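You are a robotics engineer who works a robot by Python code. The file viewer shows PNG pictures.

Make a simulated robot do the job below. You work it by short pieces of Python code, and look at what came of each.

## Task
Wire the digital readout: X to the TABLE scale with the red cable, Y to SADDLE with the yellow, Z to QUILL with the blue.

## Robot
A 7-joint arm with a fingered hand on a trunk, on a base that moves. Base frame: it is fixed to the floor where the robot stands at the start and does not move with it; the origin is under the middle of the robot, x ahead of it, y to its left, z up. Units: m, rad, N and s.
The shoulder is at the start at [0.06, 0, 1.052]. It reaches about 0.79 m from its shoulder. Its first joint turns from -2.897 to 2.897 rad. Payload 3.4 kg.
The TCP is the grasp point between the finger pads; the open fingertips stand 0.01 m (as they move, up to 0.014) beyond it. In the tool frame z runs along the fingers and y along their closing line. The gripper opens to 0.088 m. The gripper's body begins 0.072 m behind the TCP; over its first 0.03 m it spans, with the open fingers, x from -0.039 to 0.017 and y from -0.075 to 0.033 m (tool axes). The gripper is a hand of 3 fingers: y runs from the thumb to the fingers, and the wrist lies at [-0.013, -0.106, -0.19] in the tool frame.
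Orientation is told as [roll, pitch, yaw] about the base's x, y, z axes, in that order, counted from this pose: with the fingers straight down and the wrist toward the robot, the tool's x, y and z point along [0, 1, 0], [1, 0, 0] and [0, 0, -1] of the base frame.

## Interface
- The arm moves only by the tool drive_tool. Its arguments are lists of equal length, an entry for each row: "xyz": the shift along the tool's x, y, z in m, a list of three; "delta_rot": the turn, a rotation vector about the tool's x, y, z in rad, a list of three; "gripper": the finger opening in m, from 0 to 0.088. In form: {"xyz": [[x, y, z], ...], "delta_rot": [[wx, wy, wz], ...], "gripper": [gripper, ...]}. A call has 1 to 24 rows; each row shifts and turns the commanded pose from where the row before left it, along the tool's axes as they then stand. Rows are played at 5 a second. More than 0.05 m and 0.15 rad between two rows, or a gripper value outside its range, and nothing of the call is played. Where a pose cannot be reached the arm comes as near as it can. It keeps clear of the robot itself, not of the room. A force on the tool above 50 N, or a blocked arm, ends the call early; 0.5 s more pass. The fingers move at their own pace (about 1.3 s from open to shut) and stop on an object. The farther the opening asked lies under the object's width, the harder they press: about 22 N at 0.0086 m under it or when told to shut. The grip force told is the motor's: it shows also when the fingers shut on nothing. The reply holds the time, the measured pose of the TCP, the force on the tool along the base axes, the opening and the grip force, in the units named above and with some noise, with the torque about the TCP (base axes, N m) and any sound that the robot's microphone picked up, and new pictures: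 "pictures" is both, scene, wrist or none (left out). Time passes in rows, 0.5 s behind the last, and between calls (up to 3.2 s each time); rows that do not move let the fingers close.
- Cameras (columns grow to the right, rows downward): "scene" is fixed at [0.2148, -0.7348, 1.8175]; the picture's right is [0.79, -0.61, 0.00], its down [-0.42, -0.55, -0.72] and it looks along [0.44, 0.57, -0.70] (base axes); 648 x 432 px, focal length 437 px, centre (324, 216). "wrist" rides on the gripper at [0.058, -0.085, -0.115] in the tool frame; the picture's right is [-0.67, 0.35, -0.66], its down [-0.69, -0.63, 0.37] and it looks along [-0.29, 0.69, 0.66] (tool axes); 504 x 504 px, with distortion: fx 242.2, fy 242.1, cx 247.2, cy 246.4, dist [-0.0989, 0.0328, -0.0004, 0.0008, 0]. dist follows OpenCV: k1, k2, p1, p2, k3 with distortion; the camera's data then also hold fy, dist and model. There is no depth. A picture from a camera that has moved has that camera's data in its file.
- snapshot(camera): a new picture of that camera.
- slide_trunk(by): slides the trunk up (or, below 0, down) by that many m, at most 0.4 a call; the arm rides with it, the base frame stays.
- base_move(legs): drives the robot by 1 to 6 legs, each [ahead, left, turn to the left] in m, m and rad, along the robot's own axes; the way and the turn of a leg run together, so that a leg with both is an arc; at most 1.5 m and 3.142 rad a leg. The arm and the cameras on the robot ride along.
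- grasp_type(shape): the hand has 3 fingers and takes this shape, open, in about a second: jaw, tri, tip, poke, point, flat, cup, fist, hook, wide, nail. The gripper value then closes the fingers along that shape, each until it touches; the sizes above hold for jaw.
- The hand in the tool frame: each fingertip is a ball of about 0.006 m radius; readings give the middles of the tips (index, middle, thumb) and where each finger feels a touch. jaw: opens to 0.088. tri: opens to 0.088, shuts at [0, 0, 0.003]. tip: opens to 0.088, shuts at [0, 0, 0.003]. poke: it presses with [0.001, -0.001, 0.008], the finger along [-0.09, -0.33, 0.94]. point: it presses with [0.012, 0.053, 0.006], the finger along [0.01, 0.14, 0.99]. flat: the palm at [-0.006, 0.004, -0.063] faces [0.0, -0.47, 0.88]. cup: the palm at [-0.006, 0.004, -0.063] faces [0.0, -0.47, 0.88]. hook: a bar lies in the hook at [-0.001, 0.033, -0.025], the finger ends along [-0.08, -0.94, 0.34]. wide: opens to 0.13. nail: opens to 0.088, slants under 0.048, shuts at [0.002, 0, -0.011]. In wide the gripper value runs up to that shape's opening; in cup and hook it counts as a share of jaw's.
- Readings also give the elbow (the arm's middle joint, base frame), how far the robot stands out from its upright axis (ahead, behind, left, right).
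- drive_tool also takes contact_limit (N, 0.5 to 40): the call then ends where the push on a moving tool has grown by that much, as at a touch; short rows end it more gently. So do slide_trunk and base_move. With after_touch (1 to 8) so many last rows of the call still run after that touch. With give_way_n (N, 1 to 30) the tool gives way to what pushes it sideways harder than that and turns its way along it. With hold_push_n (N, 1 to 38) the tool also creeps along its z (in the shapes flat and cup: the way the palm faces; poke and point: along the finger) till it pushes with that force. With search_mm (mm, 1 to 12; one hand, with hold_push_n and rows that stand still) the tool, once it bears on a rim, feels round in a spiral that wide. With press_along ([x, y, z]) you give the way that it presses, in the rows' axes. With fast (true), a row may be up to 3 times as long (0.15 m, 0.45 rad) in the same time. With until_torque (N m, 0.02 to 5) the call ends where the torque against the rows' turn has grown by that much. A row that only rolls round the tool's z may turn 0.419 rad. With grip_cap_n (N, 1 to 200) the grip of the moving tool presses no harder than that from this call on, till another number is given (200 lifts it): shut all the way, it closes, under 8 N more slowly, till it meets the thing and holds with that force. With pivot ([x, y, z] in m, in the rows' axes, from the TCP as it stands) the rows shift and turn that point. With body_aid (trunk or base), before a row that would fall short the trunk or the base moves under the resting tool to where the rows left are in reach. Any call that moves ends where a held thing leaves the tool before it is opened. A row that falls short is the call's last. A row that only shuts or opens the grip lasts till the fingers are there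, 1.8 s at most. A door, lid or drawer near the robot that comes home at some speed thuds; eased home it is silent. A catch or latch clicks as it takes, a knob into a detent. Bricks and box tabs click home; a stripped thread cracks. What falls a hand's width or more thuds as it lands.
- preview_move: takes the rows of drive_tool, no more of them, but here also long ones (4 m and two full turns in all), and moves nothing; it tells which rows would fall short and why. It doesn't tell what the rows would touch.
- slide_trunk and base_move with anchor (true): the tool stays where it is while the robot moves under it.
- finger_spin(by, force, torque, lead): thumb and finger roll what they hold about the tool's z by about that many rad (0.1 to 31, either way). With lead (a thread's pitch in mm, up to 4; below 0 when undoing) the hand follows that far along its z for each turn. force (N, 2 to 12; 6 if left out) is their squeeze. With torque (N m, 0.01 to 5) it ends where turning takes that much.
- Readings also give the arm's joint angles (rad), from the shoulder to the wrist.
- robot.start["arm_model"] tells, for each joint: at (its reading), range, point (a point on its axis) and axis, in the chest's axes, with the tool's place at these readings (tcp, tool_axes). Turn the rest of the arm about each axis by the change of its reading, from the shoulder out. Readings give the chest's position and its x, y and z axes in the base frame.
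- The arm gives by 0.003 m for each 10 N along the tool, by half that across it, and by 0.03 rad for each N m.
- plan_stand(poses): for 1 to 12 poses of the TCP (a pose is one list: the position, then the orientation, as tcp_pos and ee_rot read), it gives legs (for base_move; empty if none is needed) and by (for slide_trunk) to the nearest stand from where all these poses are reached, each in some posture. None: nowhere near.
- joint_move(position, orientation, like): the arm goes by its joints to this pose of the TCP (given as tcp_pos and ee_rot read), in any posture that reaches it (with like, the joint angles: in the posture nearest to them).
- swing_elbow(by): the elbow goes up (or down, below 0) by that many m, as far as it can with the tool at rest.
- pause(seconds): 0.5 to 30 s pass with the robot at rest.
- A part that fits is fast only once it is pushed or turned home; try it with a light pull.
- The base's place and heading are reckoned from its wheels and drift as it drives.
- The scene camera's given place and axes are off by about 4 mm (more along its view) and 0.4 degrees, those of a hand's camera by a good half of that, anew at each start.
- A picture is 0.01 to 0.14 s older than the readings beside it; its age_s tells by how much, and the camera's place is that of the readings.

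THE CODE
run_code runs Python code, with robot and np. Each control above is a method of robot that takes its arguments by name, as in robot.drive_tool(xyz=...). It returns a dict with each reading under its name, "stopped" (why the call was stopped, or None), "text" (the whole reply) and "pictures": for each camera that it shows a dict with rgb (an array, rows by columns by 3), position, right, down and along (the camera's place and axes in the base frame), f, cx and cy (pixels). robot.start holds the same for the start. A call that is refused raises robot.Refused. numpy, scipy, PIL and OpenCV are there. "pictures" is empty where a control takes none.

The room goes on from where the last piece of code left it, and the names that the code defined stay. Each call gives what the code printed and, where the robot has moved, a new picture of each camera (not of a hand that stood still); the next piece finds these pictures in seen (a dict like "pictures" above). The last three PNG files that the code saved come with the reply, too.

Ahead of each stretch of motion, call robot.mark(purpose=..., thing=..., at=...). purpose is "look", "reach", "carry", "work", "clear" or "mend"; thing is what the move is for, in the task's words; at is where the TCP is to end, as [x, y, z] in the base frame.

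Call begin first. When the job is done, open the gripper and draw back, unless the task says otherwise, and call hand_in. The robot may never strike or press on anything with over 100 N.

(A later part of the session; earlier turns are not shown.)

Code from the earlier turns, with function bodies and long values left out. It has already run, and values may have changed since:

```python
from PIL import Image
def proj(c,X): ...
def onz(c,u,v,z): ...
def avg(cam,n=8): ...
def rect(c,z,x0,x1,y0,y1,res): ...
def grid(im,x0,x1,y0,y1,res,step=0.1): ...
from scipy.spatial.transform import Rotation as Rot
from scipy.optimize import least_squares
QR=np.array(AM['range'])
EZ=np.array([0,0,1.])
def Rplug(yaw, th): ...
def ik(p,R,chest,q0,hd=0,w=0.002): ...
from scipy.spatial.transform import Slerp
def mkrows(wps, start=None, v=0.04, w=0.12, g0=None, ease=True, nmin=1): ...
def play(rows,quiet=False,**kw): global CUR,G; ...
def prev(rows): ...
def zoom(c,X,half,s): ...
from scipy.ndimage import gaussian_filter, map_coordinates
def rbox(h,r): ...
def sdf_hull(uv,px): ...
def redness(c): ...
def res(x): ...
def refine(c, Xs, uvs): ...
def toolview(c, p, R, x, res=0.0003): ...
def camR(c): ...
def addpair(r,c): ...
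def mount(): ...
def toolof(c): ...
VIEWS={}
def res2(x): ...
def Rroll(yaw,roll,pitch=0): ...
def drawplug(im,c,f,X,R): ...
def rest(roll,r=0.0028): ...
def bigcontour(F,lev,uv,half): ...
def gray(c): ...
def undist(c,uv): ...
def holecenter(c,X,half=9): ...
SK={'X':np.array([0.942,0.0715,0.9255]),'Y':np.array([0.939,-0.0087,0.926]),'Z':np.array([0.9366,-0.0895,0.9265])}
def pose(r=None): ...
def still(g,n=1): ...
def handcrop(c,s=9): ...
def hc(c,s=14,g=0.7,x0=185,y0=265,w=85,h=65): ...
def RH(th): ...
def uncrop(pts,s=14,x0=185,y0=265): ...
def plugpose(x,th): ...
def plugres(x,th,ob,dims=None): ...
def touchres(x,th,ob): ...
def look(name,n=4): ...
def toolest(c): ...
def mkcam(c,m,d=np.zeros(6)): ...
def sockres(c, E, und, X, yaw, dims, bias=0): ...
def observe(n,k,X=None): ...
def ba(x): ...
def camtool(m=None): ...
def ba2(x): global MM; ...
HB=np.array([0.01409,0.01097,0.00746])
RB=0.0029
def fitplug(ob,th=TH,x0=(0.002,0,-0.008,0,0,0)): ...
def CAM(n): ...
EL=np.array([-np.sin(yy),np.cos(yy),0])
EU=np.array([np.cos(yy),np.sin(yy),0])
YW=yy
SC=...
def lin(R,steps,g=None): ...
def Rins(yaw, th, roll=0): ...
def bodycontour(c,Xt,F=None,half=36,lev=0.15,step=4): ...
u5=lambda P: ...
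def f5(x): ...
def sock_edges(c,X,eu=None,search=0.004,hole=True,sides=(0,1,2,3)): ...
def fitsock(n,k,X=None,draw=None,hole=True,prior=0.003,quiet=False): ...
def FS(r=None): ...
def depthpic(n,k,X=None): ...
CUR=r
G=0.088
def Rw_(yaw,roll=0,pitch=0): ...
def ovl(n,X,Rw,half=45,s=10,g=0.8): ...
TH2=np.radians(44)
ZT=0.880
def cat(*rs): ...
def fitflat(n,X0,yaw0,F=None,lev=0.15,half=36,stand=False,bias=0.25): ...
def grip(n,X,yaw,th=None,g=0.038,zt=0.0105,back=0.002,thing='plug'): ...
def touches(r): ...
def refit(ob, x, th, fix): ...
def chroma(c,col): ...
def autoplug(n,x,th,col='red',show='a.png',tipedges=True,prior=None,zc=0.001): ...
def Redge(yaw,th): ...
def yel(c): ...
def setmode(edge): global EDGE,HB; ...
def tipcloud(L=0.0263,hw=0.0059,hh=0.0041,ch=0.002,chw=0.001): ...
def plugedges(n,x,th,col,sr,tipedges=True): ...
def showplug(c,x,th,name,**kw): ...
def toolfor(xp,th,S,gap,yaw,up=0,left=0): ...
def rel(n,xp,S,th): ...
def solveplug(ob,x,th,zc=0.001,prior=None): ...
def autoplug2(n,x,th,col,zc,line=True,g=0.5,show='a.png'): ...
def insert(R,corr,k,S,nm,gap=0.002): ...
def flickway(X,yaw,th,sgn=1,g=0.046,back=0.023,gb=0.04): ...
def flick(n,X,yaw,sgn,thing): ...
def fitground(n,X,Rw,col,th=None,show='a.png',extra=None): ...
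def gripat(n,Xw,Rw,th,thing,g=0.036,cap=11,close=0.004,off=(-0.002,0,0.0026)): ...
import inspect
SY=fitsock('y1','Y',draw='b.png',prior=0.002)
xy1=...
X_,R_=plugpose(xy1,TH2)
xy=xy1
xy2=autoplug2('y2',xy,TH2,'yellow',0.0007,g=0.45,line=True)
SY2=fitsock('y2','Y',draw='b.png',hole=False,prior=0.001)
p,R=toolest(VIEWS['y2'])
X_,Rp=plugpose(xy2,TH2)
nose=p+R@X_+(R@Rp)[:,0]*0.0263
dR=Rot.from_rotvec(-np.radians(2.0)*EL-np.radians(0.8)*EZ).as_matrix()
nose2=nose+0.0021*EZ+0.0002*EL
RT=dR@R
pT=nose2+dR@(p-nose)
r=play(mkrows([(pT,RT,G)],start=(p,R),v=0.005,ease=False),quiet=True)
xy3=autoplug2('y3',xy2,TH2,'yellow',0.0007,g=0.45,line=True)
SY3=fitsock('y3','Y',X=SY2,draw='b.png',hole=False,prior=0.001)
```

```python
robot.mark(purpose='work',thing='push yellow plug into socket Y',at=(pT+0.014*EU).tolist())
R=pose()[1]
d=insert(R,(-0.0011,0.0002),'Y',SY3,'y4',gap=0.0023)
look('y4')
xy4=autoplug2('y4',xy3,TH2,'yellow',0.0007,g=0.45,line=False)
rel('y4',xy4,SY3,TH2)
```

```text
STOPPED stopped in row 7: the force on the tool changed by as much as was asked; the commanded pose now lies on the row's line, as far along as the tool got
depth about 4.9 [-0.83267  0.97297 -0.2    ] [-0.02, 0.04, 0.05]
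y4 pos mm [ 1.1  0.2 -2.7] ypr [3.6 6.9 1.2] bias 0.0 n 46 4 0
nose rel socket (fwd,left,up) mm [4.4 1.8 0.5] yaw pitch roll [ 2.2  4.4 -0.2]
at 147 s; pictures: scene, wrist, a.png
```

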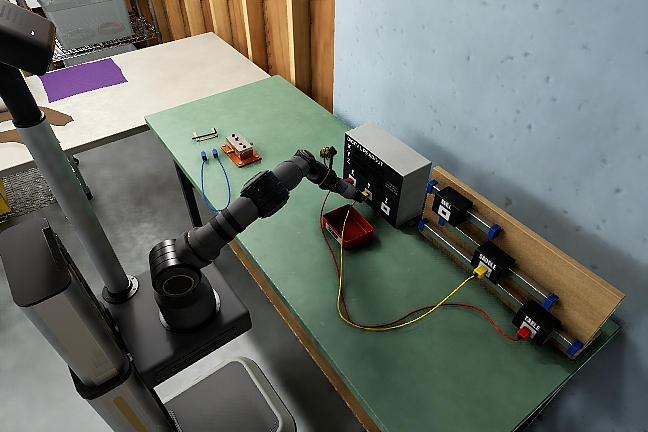

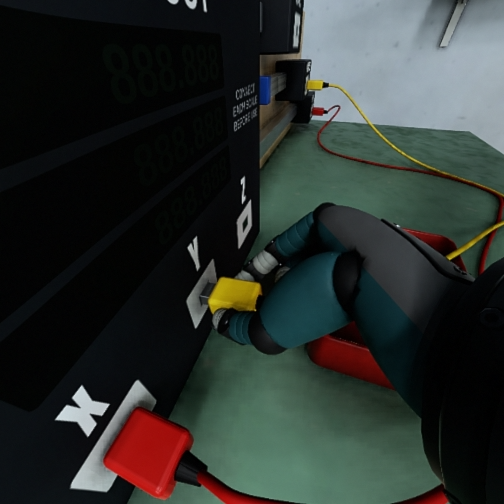

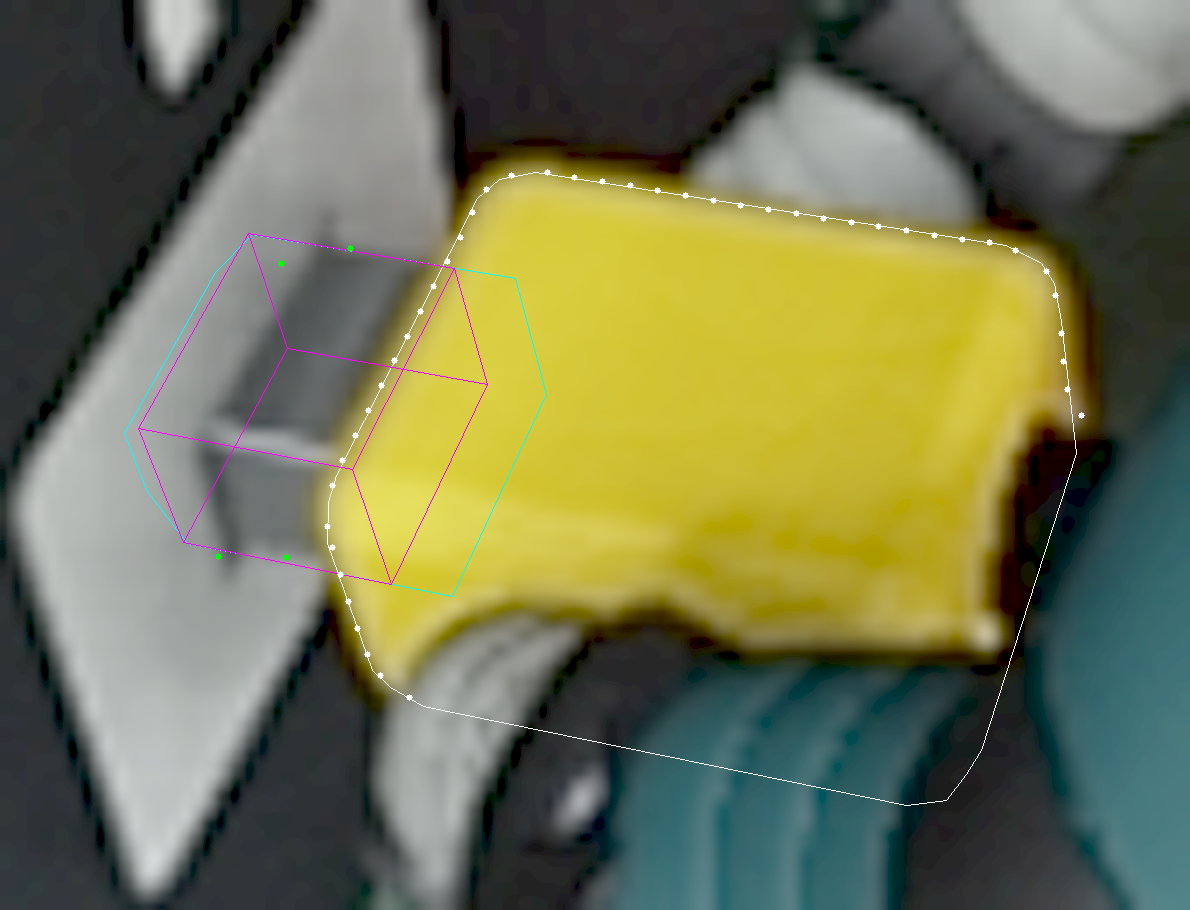

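```python
p0=pose()[0]
r=play(lin(R,[(0.0012,0.0005,-0.0012)]+[(0.002,0,0)]*3+[(0.0015,0,0)]*7),contact_limit=22,grip_cap_n=200)
print((pose()[0]-p0)@np.c_[EU,EL,EZ],FS())
look('y5')
im,f=zoom(CAM('y5'),SY3,55,9);Image.fromarray(im).save('a.png')
```

```text
time: 149.6
tcp_pos: [0.9297, -0.0081, 0.9259]
ee_rot: [0.811, -0.023, -1.638]
contact_force: [-17.2, 1.5, 0.2]
moment: [0.07, -0.01, -0.09]
gripper_width: 0.0142
grasp_force: 22.5
fingertips: [[0.0, 0.0133, 0.003], [-0.0068, -0.0019, -0.0492], [-0.0037, -0.0149, 0.0017]]
touch: [[-0.0006, 0.0098, 0.004], -, [-0.0025, -0.0118, 0.0023]]
joint angles: [0.241, 1.025, 0.86, 1.372, 1.3, -1.368, -0.119]
joints allow a turn about the tool's z of: [4.189, -6.283]
heard: snap
[ 0.01124 -0.00013 -0.00152] [-17.24023   0.92972   0.2    ]
at 150 s; pictures: scene, wrist, a.png
```

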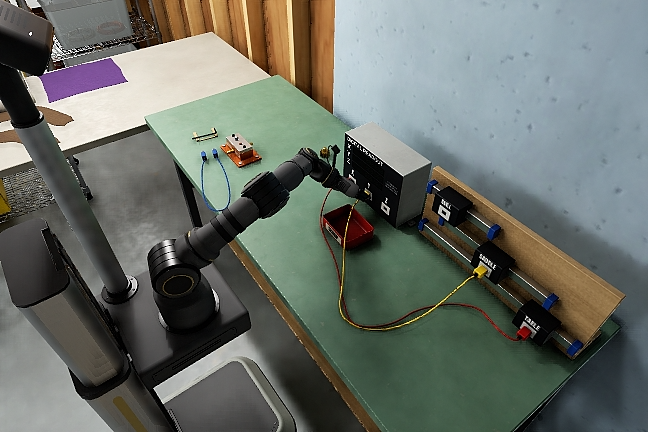

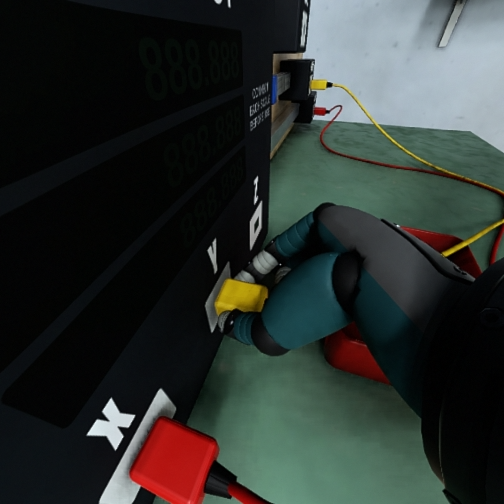

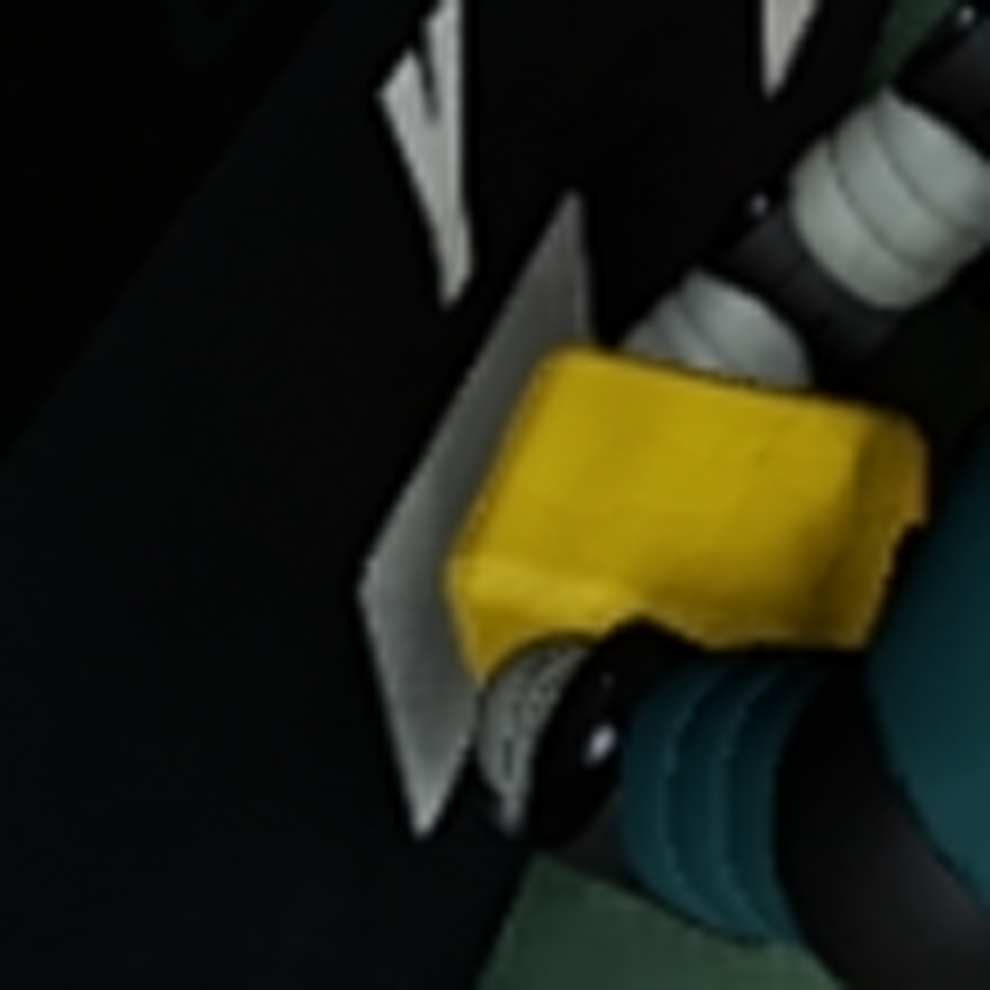

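```python
robot.mark(purpose='work',thing='light pull on the yellow plug in Y',at=(pose()[0]-0.005*EU).tolist())
r=play(lin(R,[(-0.0043,0,0)]*3+[(0,0,0)]*2))
print(FS())
look('y6')
im,f=zoom(CAM('y6'),SY3,55,9);Image.fromarray(im).save('a.png')
c=avg('scene',6)
im=np.clip(c['rgb'],0,255).astype(np.uint8)
Image.fromarray(im[110:225,170:280]).resize((1100,1150),Image.LANCZOS).save('s.png')
```

```text
time: 150.7
tcp_pos: [0.9262, -0.01, 0.9262]
ee_rot: [0.816, -0.022, -1.638]
contact_force: [5.9, 1.5, 0.4]
mean force: [5.11, 1.92, 1.61]
moment: [0.0, -0.04, 0.02]
gripper_width: 0.0138
grasp_force: 22.0
fingertips: [[0.0004, 0.012, 0.0031], [-0.0068, -0.0019, -0.0492], [-0.0014, -0.0151, 0.0024]]
touch: [[0.0005, 0.0102, 0.0033], -, [-0.0011, -0.0122, 0.0024]]
joint angles: [0.255, 1.004, 0.862, 1.419, 1.297, -1.368, -0.089]
joints allow a turn about the tool's z of: [4.189, -6.283]
[5.04363 2.08813 1.61   ]
at 151 s; pictures: scene, wrist, a.png, s.png
```

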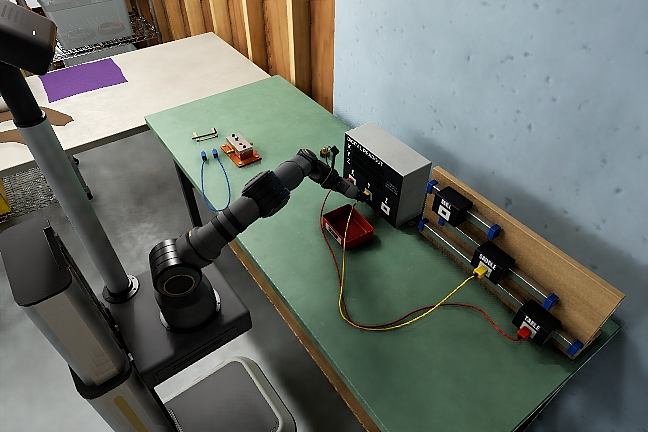

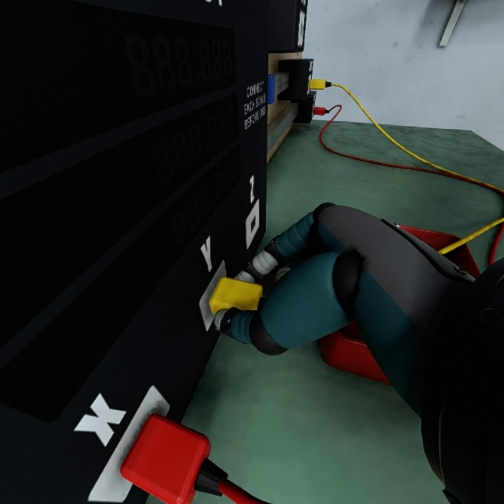

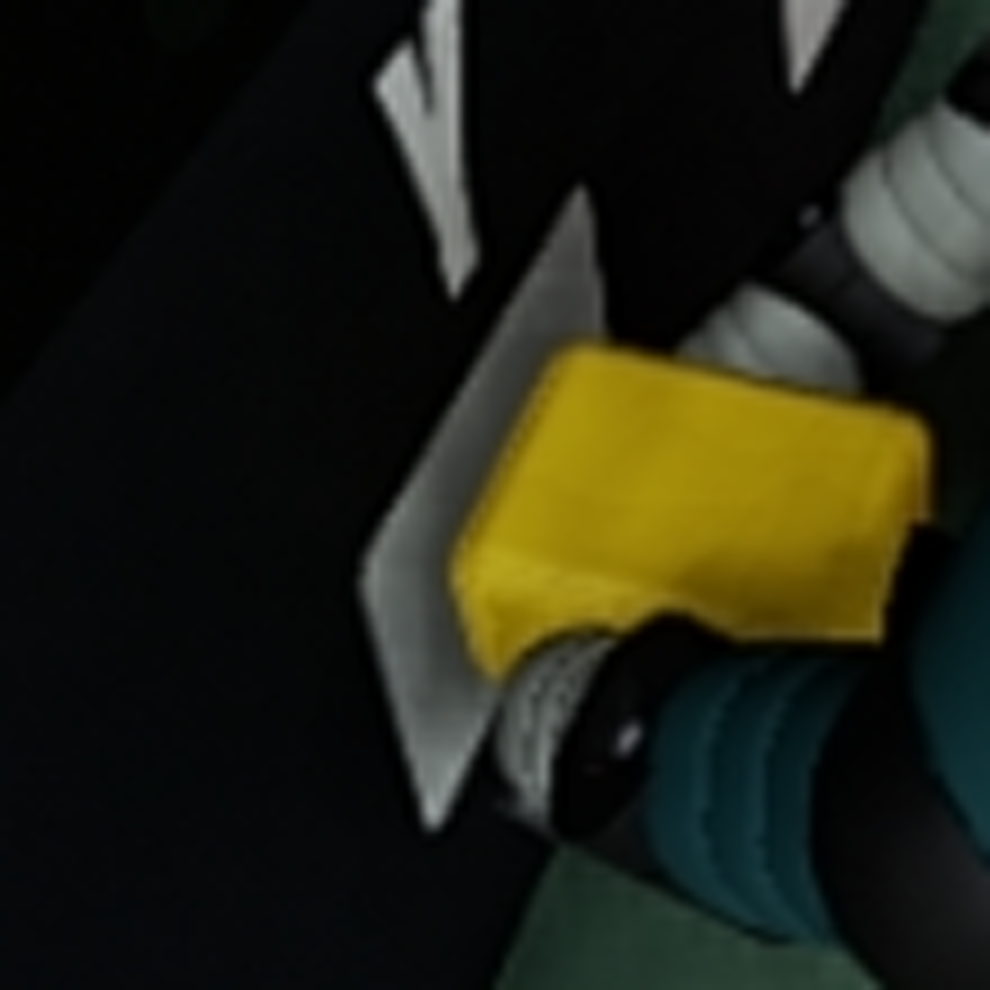

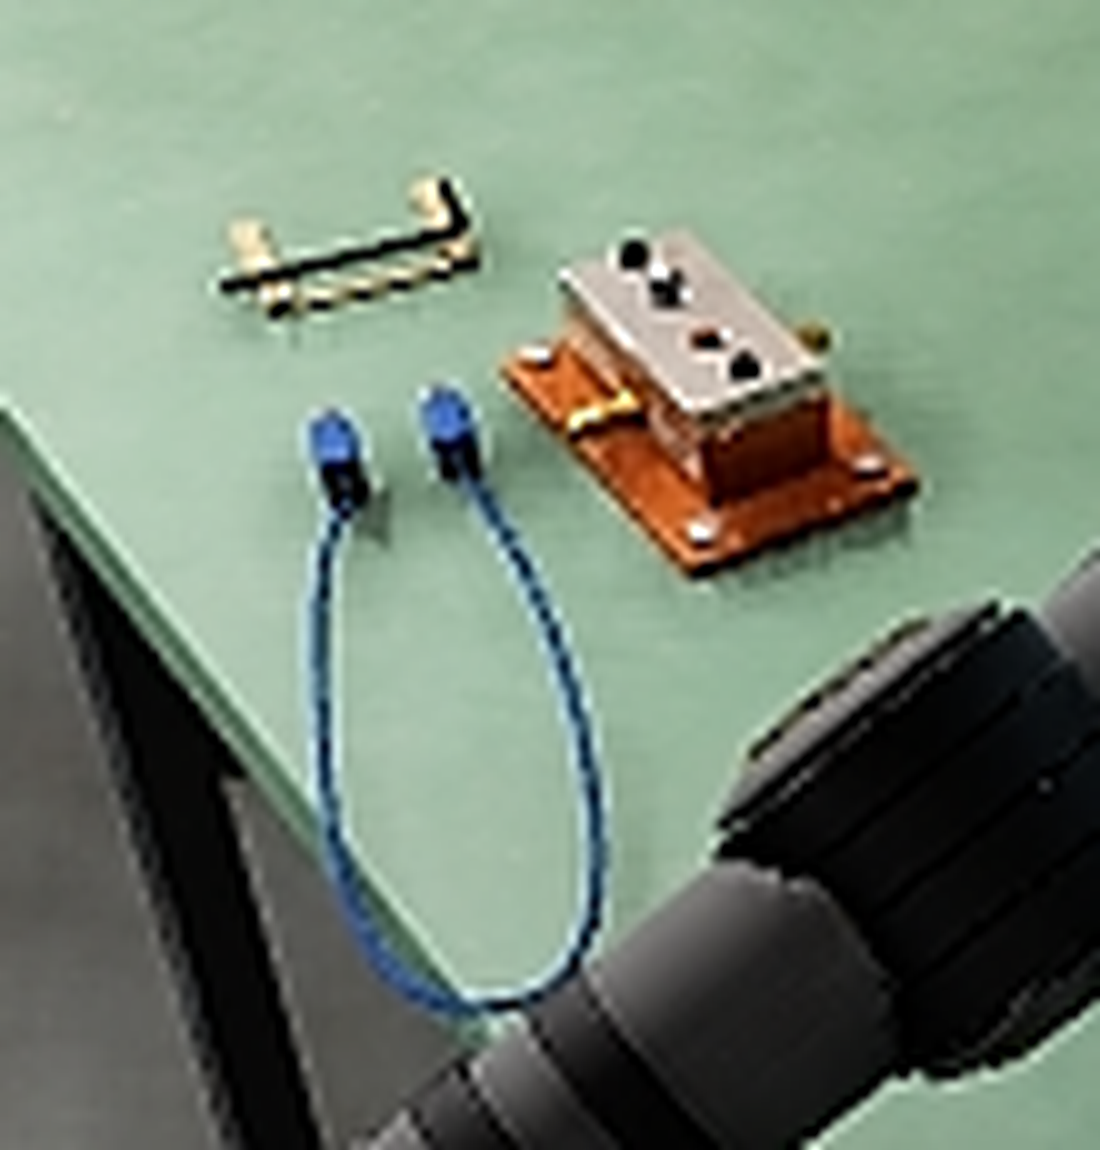

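```python
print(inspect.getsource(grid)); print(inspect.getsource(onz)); print(list(VIEWS.keys()))
cs=dict(SC);cs['rgb']=c['rgb']
for uv in [(203.4,154.2),(214.6,151.7)]:
    print(onz(cs,uv,ZT+0.018) if True else None)
im=rect(cs,ZT+0.005,0.48,0.9,0.15,0.72,0.0005)
try:
    im=grid(im,0.48,0.9,0.15,0.72,0.0005)
except Exception as e: print(e)
(im if isinstance(im,Image.Image) else Image.fromarray(np.clip(im,0,255).astype(np.uint8))).save('a.png')
# which stored wrist views see the blue plugs
for n in VIEWS:
    try:
        cc=CAM(n);P=np.array([0.66,0.52,0.89]);d=P-np.array(cc['position'])
        if d@np.array(cc['along'])/np.linalg.norm(d)>0.55:
            print(n,proj(cc,P).round(),np.linalg.norm(d).round(2))
    except Exception as e: pass
```

```text
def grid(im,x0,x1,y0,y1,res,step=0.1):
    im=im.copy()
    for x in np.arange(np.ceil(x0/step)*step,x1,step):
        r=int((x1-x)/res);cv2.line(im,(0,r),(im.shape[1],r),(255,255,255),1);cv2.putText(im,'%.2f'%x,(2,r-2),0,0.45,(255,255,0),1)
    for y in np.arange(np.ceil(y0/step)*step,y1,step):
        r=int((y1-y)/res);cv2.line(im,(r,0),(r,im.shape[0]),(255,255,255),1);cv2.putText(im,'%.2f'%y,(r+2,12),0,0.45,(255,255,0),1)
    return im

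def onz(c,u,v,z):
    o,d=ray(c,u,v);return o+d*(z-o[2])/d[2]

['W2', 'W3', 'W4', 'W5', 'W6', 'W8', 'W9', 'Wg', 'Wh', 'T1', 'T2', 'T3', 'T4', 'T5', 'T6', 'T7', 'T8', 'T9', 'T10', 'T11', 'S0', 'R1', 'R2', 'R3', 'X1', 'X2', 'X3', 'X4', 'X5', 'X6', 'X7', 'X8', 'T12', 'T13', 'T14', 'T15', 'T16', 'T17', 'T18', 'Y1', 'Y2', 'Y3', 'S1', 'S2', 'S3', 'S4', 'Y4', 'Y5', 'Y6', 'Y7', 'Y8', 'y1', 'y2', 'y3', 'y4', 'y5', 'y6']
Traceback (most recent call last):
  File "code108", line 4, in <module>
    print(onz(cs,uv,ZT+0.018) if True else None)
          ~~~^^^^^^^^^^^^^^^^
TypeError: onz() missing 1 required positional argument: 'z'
at 151 s; pictures: none, as the robot has not moved
```

```python
for uv in [(203.0,153.6),(214.2,151.2)]:
    print(onz(cs,*uv,ZT+0.02))
im=grid(rect(cs,ZT+0.005,0.48,0.9,0.15,0.72,0.0005),0.48,0.9,0.15,0.72,0.0005)
Image.fromarray(np.clip(im,0,255).astype(np.uint8)).save('a.png')
for n in VIEWS:
    try:
        cc=CAM(n);P=np.array([0.66,0.52,0.89]);d=P-np.array(cc['position'])
        if d@np.array(cc['along'])/np.linalg.norm(d)>0.5:
            print(n,proj(cc,P).round(),np.linalg.norm(d).round(2))
    except Exception as e: pass
print(CUR['text'])
```

```text
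[0.64033 0.51821 0.9    ]
[0.67832 0.50741 0.9    ]
Y3 [[-142.  325.]] 0.91
S1 [[355. 472.]] 1.1
S2 [[351. 455.]] 1.11
S3 [[353. 452.]] 1.12
S4 [[355. 454.]] 1.12
time: 150.7
tcp_pos: [0.9262, -0.01, 0.9262]
ee_rot: [0.816, -0.022, -1.638]
contact_force: [5.9, 1.5, 0.4]
mean force: [5.11, 1.92, 1.61]
moment: [0.0, -0.04, 0.02]
gripper_width: 0.0138
grasp_force: 22.0
shape: tip
fingertips: [[0.0004, 0.012, 0.0031], [-0.0068, -0.0019, -0.0492], [-0.0014, -0.0151, 0.0024]]
touch: [[0.0005, 0.0102, 0.0033], -, [-0.0011, -0.0122, 0.0024]]
joint angles: [0.255, 1.004, 0.862, 1.419, 1.297, -1.368, -0.089]
elbow: [0.5602, -0.0704, 1.1648]
joints allow a turn about the tool's z of: [4.189, -6.283]
trunk travel left (down, up): [-0.519, 0.071]
robot x, y, heading: [0.2697, -0.0378, 0.003]
stands out: [0.67, 0.268, 0.262, 0.261]
chest position: [0.2706, -0.0363, 1.0462]
chest axes: [[1.0, 0.0019, -0.0008], [-0.0019, 1.0, -0.0008], [0.0008, 0.0008, 1.0]]
at 151 s; pictures: a.png
```

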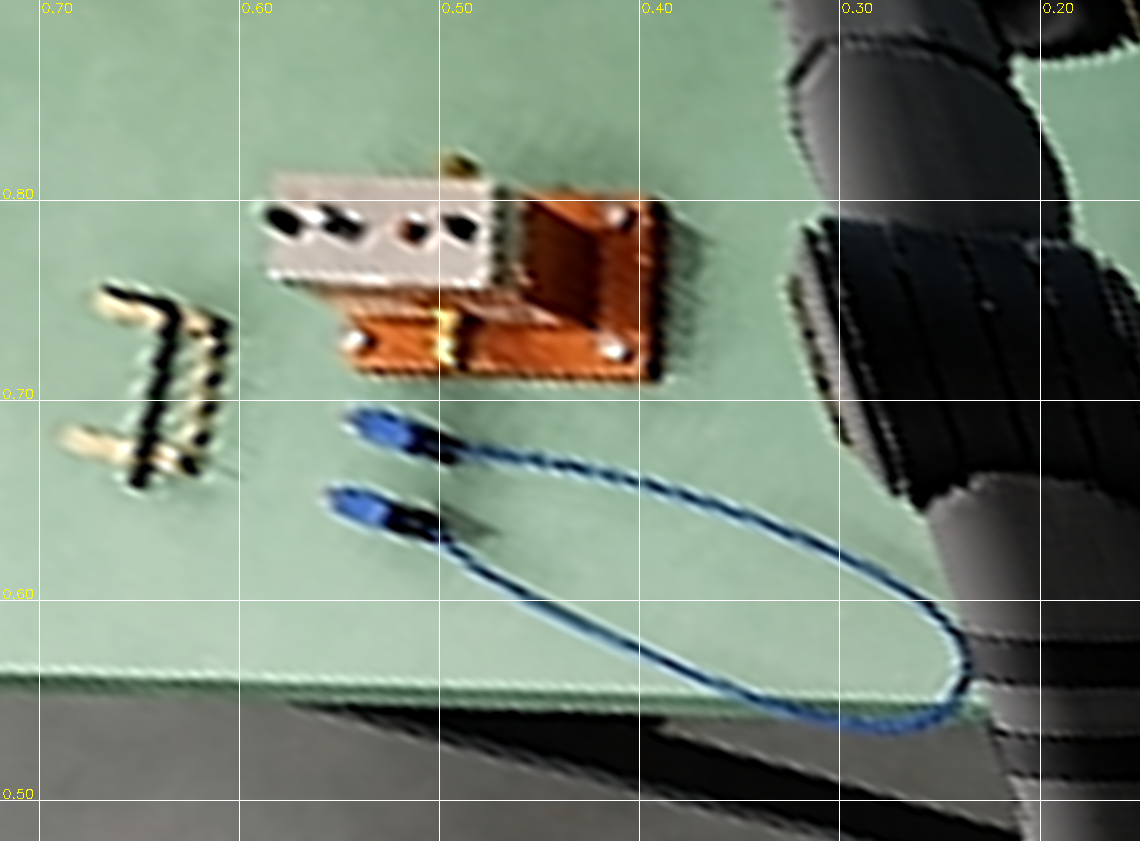

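```python
print(QR.T)
chest=np.array([0.2706,-0.0363,1.0462]);q0=np.array(CUR['joint angles'])
def track(ws,chest,q0,n=8,show=True):
    q=q0.copy();p0,R0_=ws[0]
    for p1,R1_ in ws[1:]:
        sl=Slerp([0,1],Rot.from_matrix([R0_,R1_]));em=0
        for t in np.linspace(0,1,n+1)[1:]:
            q,e=ik(p0+(p1-p0)*t,sl(t).as_matrix(),chest,q);em=max(em,e)
        if show: print(p1.round(3),q.round(2),'err',round(em,4),'margin',np.minimum(q-QR[:,0],QR[:,1]-q).min().round(2))
        p0,R0_=p1,R1_
    return q
p,R=pose()
for edge,thd,by in ((False,44,-0.036),(True,50,-0.036),(True,56,-0.036),(True,50,-0.14)):
    setmode(edge);th=np.radians(thd);x0=np.array([0.001,0,-0.002,0,0,0])
    pQ,RQ=toolfor(x0,th,SK['Q'],-0.015,YW)
    print('edge',edge,thd,by)
    ch=chest.copy();ch[1]=by
    Rb=Rplug(np.radians(80),th)
    mid=Slerp([0,1],Rot.from_matrix([Rb,RQ]))([0.3,0.7]).as_matrix()
    track([(p,R),(np.array([0.80,0.12,1.0]),Rplug(0.4,th)),(np.array([0.64,0.518,0.93]),Rb),(np.array([0.64,0.518,0.892]),Rb),(np.array([0.70,0.3,1.0]),mid[0]),(np.array([0.76,-0.2,1.04]),mid[1]),(pQ,RQ)],ch,q0)
setmode(False)
```

```text
[[-2.86234 -1.46608 -2.56563  0.03491 -2.86234 -2.00713 -3.00197]
 [ 2.86234  2.05949  2.56563  2.56563  2.86234  2.00713  3.00197]]
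edge False 44 -0.036
[0.8  0.12 1.  ] [ 0.48  0.56  1.26  2.01  1.46 -1.23 -0.14] err 0.0 margin 0.56
[0.64  0.518 0.93 ] [-0.49  1.08  1.08  1.47  1.08 -1.02 -0.46] err 0.0 margin 0.98
[0.64  0.518 0.892] [-0.51  1.15  1.03  1.47  1.   -1.01 -0.38] err 0.0 margin 0.91
[0.7 0.3 1. ] [ 0.23  0.63  1.38  2.06  1.34 -1.14 -0.23] err 0.0 margin 0.5
[ 0.76 -0.2   1.04] [ 1.87  1.11  1.88  2.26  1.25 -0.97 -0.94] err 0.0 margin 0.31
[ 0.92  -0.292  1.066] [ 1.06  1.08  1.47  1.3   1.18 -1.21 -0.88] err 0.0 margin 0.8
edge True 50 -0.036
[0.8  0.12 1.  ] [ 0.48  0.54  1.24  2.07  1.35 -1.2   0.02] err 0.0 margin 0.49
[0.64  0.518 0.93 ] [-0.46  1.07  1.05  1.55  0.95 -0.98 -0.27] err 0.0 margin 0.99
[0.64  0.518 0.892] [-0.49  1.15  1.    1.54  0.86 -0.98 -0.2 ] err 0.0 margin 0.91
[0.7 0.3 1. ] [ 0.59  0.84  1.55  2.24  0.99 -0.79  0.21] err 0.0 margin 0.32
[ 0.76 -0.2   1.04] [ 1.78  1.6   1.87  1.82  2.15 -1.07 -1.26] err 0.0 margin 0.46
[ 0.92  -0.294  1.064] [ 0.84  1.38  1.79  0.25  2.27 -1.46 -1.19] err 0.0022 margin 0.22
edge True 56 -0.036
[0.8  0.12 1.  ] [ 0.47  0.54  1.21  2.13  1.24 -1.21  0.19] err 0.0 margin 0.43
[0.64  0.518 0.93 ] [-0.44  1.07  1.03  1.6   0.8  -0.97 -0.09] err 0.0 margin 0.96
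[0.64  0.518 0.892] [-0.47  1.15  0.98  1.59  0.71 -0.98 -0.02] err 0.0 margin 0.91
[0.7 0.3 1. ] [ 0.57  0.84  1.5   2.29  0.8  -0.84  0.43] err 0.0 margin 0.28
[ 0.76 -0.2   1.04] [1.76 0.56 1.15 1.92 0.66 0.76 0.79] err 0.0034 margin 0.65
[ 0.92  -0.294  1.064] [0.92 1.03 0.63 0.71 0.35 1.15 1.83] err 0.0 margin 0.67
edge True 50 -0.14
[0.8  0.12 1.  ] [ 0.05  0.77  1.13  1.76  1.34 -1.46 -0.02] err 0.0 margin 0.55
[0.64  0.518 0.93 ] [-0.88  1.36  1.04  0.77  1.07 -0.92 -0.64] err 0.0 margin 0.7
[0.64  0.518 0.892] [-0.9   1.42  1.01  0.75  1.02 -0.89 -0.57] err 0.0 margin 0.64
[0.7 0.3 1. ] [ 0.1   0.94  1.36  1.9   1.03 -0.93  0.16] err 0.0 margin 0.66
[ 0.76 -0.2   1.04] [ 1.74  1.58  1.88  2.12  1.95 -0.92 -0.9 ] err 0.0 margin 0.45
[ 0.92  -0.294  1.064] [ 1.16  1.46  1.83  1.13  2.15 -1.13 -0.73] err 0.0 margin 0.6
at 151 s; pictures: none, as the robot has not moved
```

```python
import linecache
ks=[k for k in linecache.cache if k.startswith('code')]
ks.sort(key=lambda s:int(s[4:]))
print(len(ks))
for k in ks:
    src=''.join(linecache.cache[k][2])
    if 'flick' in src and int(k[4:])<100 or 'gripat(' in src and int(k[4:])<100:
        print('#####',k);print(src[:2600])
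```

```text
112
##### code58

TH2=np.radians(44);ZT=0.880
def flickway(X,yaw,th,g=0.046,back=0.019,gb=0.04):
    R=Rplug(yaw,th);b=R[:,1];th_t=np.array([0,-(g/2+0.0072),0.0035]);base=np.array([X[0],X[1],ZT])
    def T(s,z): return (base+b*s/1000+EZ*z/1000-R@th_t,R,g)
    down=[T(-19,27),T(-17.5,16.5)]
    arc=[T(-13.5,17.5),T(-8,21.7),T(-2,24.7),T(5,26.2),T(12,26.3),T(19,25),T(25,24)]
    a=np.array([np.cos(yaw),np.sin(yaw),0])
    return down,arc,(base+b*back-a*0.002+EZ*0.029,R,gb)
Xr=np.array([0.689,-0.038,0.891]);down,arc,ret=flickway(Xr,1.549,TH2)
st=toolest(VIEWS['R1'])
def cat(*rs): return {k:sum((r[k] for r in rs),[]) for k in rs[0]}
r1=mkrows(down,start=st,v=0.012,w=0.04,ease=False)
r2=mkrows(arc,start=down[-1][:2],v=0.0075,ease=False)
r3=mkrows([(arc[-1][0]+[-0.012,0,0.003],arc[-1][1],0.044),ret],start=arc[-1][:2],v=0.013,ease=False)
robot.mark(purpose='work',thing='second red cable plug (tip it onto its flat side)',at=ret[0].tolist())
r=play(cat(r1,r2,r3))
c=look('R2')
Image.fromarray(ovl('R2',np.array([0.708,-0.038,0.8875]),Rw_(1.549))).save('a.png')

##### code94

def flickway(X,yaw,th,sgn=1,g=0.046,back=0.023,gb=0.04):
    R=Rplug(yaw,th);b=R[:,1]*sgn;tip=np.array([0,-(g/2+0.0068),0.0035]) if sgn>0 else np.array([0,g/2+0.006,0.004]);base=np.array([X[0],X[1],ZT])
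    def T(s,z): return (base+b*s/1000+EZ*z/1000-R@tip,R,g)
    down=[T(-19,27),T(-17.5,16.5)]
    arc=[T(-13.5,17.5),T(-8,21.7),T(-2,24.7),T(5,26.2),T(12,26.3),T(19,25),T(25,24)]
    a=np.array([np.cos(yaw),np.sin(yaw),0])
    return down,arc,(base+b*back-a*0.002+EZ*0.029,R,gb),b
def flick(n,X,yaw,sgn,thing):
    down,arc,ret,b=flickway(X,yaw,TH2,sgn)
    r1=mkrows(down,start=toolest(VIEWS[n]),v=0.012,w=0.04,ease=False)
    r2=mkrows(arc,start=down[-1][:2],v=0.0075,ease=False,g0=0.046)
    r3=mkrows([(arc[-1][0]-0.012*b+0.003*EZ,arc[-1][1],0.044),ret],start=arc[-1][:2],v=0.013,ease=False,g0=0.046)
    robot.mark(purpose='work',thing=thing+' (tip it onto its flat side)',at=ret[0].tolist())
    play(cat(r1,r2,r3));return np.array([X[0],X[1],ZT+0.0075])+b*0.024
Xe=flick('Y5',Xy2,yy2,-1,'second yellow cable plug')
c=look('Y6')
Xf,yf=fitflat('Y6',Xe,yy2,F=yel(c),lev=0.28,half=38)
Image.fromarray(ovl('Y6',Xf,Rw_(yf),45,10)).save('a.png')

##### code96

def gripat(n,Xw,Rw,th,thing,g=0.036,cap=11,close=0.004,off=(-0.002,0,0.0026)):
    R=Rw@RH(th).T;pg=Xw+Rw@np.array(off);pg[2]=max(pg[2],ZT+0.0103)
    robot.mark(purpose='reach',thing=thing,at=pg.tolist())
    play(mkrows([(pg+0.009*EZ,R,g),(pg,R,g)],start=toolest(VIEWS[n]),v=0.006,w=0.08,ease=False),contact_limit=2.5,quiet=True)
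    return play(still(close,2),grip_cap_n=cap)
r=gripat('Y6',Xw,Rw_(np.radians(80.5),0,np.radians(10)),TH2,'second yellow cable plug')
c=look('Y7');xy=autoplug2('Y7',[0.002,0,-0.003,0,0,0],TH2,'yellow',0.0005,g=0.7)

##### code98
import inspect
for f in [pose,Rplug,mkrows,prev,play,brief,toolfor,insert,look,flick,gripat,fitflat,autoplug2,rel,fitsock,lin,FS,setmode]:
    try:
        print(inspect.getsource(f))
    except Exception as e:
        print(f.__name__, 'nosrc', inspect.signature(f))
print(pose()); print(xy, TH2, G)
at 151 s; pictures: none, as the robot has not moved
```

```python
setmode(False)
Xb=np.array([0.640,0.518,0.891]);yb=np.radians(80)
down,arc,ret,b=flickway(Xb,yb,TH2,-1)
hov=down[0][0]+0.016*EZ;Rb=down[0][1]
p,R=pose()
rows0=lin(R,[(0.002,0,0),(0,0,0)]);rows0['gripper']=[G,0.036]
p1=p+0.0005*EU
rows1=mkrows([(p1-0.012*EU+0.02*EZ,R,0.036),(p1-0.04*EU+0.05*EZ,R,0.04)],start=(p1,R),v=0.022,g0=0.036,ease=False)
rows2=mkrows([(np.array([0.79,0.11,1.0]),Rplug(0.35,TH2),0.046),(np.array([0.675,0.35,0.985]),Rplug(1.1,TH2),0.046),(hov+np.array([0,-0.035,0.025]),Rb,0.046),(hov,Rb,0.046)],start=(p1-0.04*EU+0.05*EZ,R),v=0.042,w=0.125,g0=0.04)
prev(cat(rows0,rows1,rows2))
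robot.mark(purpose='clear',thing='yellow plug in socket Y',at=(p1-0.04*EU+0.05*EZ).tolist())
play(cat(rows0,rows1),quiet=True)
robot.mark(purpose='reach',thing='blue cable plug',at=hov.tolist())
r=play(rows2)
c=look('B1')
Image.fromarray(np.clip(c['rgb'],0,255).astype(np.uint8)).resize((1008,1008),Image.LANCZOS).save('w.png')
```

```text
20 rows
every row is in reach
fingertips at the last pose, as now bent (base frame): [[0.639, 0.515, 0.924], [0.618, 0.477, 0.956], [0.612, 0.519, 0.924]]
time: 157.1
tcp_pos: [0.6251, 0.5147, 0.9255]
ee_rot: [0.765, 0.003, -0.171]
contact_force: [0.1, -0.1, -0.3]
moment: [0.0, -0.01, -0.04]
gripper_width: 0.0458
grasp_force: 0.1
fingertips: [[0.0, 0.0296, 0.0041], [-0.0077, -0.0032, -0.0404], [-0.0011, -0.0292, 0.0036]]
joint angles: [-0.497, 1.047, 1.052, 1.517, 1.096, -1.019, -0.41]
joints allow a turn about the tool's z of: [1.396, -1.571]
at 157 s; pictures: scene, wrist, w.png
```

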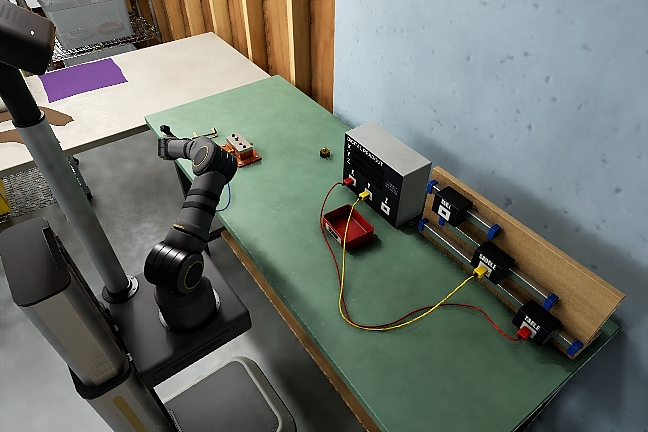

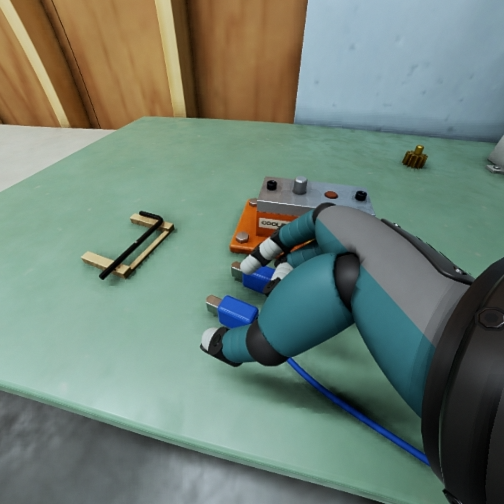

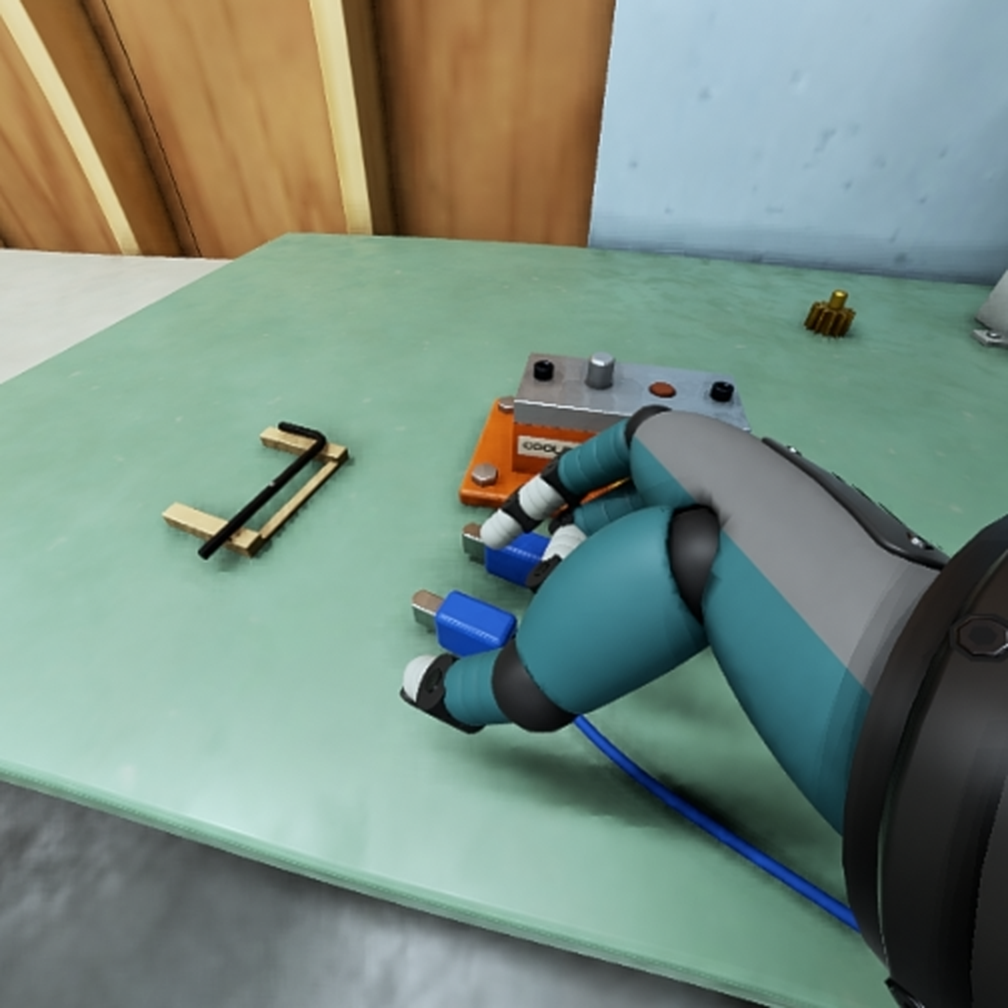

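```python
def blu(c):
    a=c['rgb'].astype(float);return (a[...,2]-a[...,1])/(a.sum(-1)/3+40)
F=blu(c);print(F[300:325:2,225:250:3].round(2))
Xb1,yb1=fitflat('B1',Xb,yb,F=F,lev=0.3,half=26,stand=True)
Xb2,yb2=fitflat('B1',np.array([0.678,0.507,0.891]),yb,F=F,lev=0.3,half=20,stand=True)
Image.fromarray(ovl('B1',Xb1,Rw_(yb1,np.pi/2),45,10)).save('a.png')
Image.fromarray(ovl('B1',Xb2,Rw_(yb2,np.pi/2),45,10)).save('b.png')
```

```text
[[ 0.7   0.69  0.7   0.68  0.66  0.39  0.05 -0.1  -0.12]
 [ 0.7   0.69  0.69  0.7   0.7   0.68  0.61  0.23 -0.03]
 [ 0.69  0.69  0.69  0.69  0.7   0.7   0.69  0.69  0.45]
 [ 0.69  0.69  0.68  0.69  0.7   0.7   0.71  0.7   0.7 ]
 [ 0.57  0.67  0.69  0.69  0.7   0.71  0.7   0.69  0.71]
 [ 0.53  0.45  0.67  0.69  0.69  0.7   0.69  0.7   0.7 ]
 [ 0.68  0.52  0.47  0.6   0.69  0.7   0.7   0.7   0.7 ]
 [ 0.82  0.78  0.66  0.53  0.52  0.67  0.69  0.7   0.7 ]
 [ 0.78  0.82  0.8   0.75  0.58  0.49  0.57  0.69  0.69]
 [ 0.77  0.79  0.82  0.85  0.78  0.65  0.58  0.49  0.69]
 [ 0.78  0.79  0.82  0.84  0.86  0.8   0.72  0.56  0.64]
 [ 0.78  0.82  0.82  0.81  0.82  0.84  0.85  0.76  0.68]
 [ 0.67  0.81  0.83  0.83  0.81  0.78  0.74  0.59  0.24]]
plug [0.63563 0.51824] 115.8 inliers 0.43
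plug [0.66396 0.50802] 158.2 inliers 0.17
at 157 s; pictures: a.png, b.png
```

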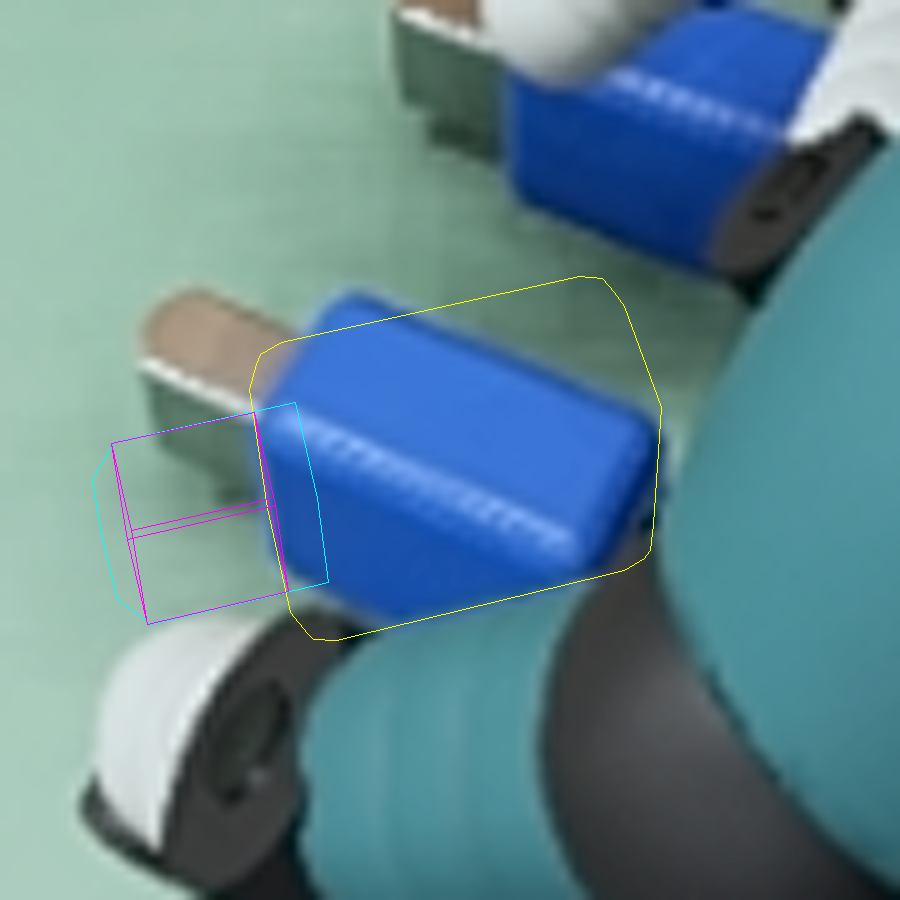

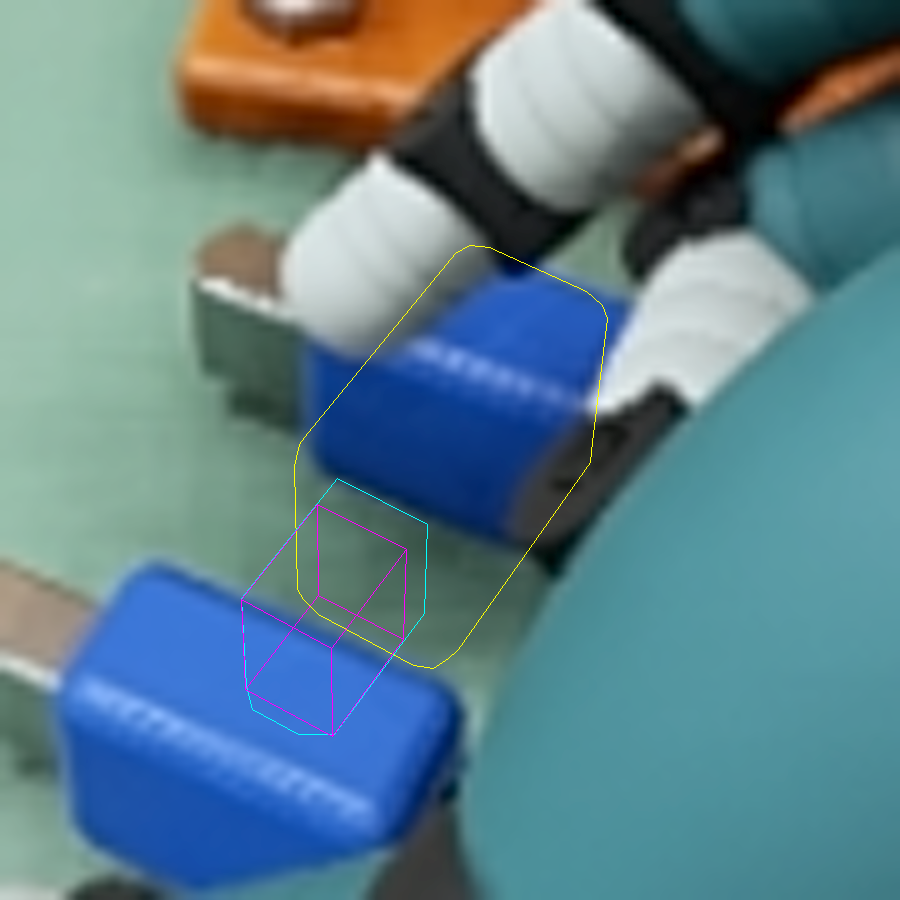

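```python
def fitblue(n,X0,yaw0,stand,half=26,lev=0.3,free=False,bias=0.25,roll0=None):
    c=CAM(n);F=blu(c);k=bigcontour(F,lev,proj(c,X0)[0],half);a=c['rgb'].astype(float)
    t=np.roll(k,-2,0)-np.roll(k,2,0);t/=np.linalg.norm(t,axis=1)[:,None]+1e-9;nn=np.c_[t[:,1],-t[:,0]]
    sm=lambda I,P:map_coordinates(I,[P[:,1],P[:,0]],order=1)
    nn*=np.sign(sm(F,k-nn)-sm(F,k+nn))[:,None]
    o=k+2.2*nn;g_=(sm(a[...,1],o)-np.maximum(sm(a[...,0],o),sm(a[...,2],o)))
    k=k[g_>6];ro=(np.pi/2 if stand else 0) if roll0 is None else roll0
    cloud=np.vstack([rbox(HB,RB),tipcloud()])
    def P(x):
        R=Rw_(x[2],ro+x[3],x[4]);return np.array([x[0],x[1],ZT-(cloud@R.T)[:,2].min()]),R
    def rs(x):
        X,R=P(x);return np.r_[sdf_hull(proj(c,rbox(HB,RB)@R.T+X),k)-bias,x[3:]/(0.3 if free else 0.002)]
    s=least_squares(rs,[X0[0],X0[1],yaw0,0,0],loss='cauchy',f_scale=1.0,x_scale=[.001,.001,.05,.05,.05])
    s=least_squares(rs,s.x,loss='cauchy',f_scale=0.3,x_scale=[.001,.001,.05,.05,.05])
    X,R=P(s.x);print('plug',X.round(4),'yaw roll pitch',np.degrees(s.x[2:]+[0,ro,0]).round(1),'n',len(k),'inl',(abs(s.fun)<0.5).mean().round(2));return X,s.x[2],R
Xb1,yb1,Rb1=fitblue('B1',Xb,yb,True)
fitblue('B1',Xb,yb,True,free=True)
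Xb2,yb2,Rb2=fitblue('B1',np.array([0.678,0.507,0.891]),yb,True,half=20)
Image.fromarray(ovl('B1',Xb1,Rb1,45,10)).save('a.png')
Image.fromarray(ovl('B1',Xb2,Rb2,45,10)).save('b.png')
```

```text
plug [0.6322 0.5167 0.891 ] yaw roll pitch [74. 90.  0.] n 150 inl 0.89
plug [0.6324 0.5167 0.8912] yaw roll pitch [74.4 87.2  0. ] n 150 inl 0.96
plug [0.6705 0.5063 0.891 ] yaw roll pitch [68.6 90.   0. ] n 83 inl 1.0
at 157 s; pictures: a.png, b.png
```

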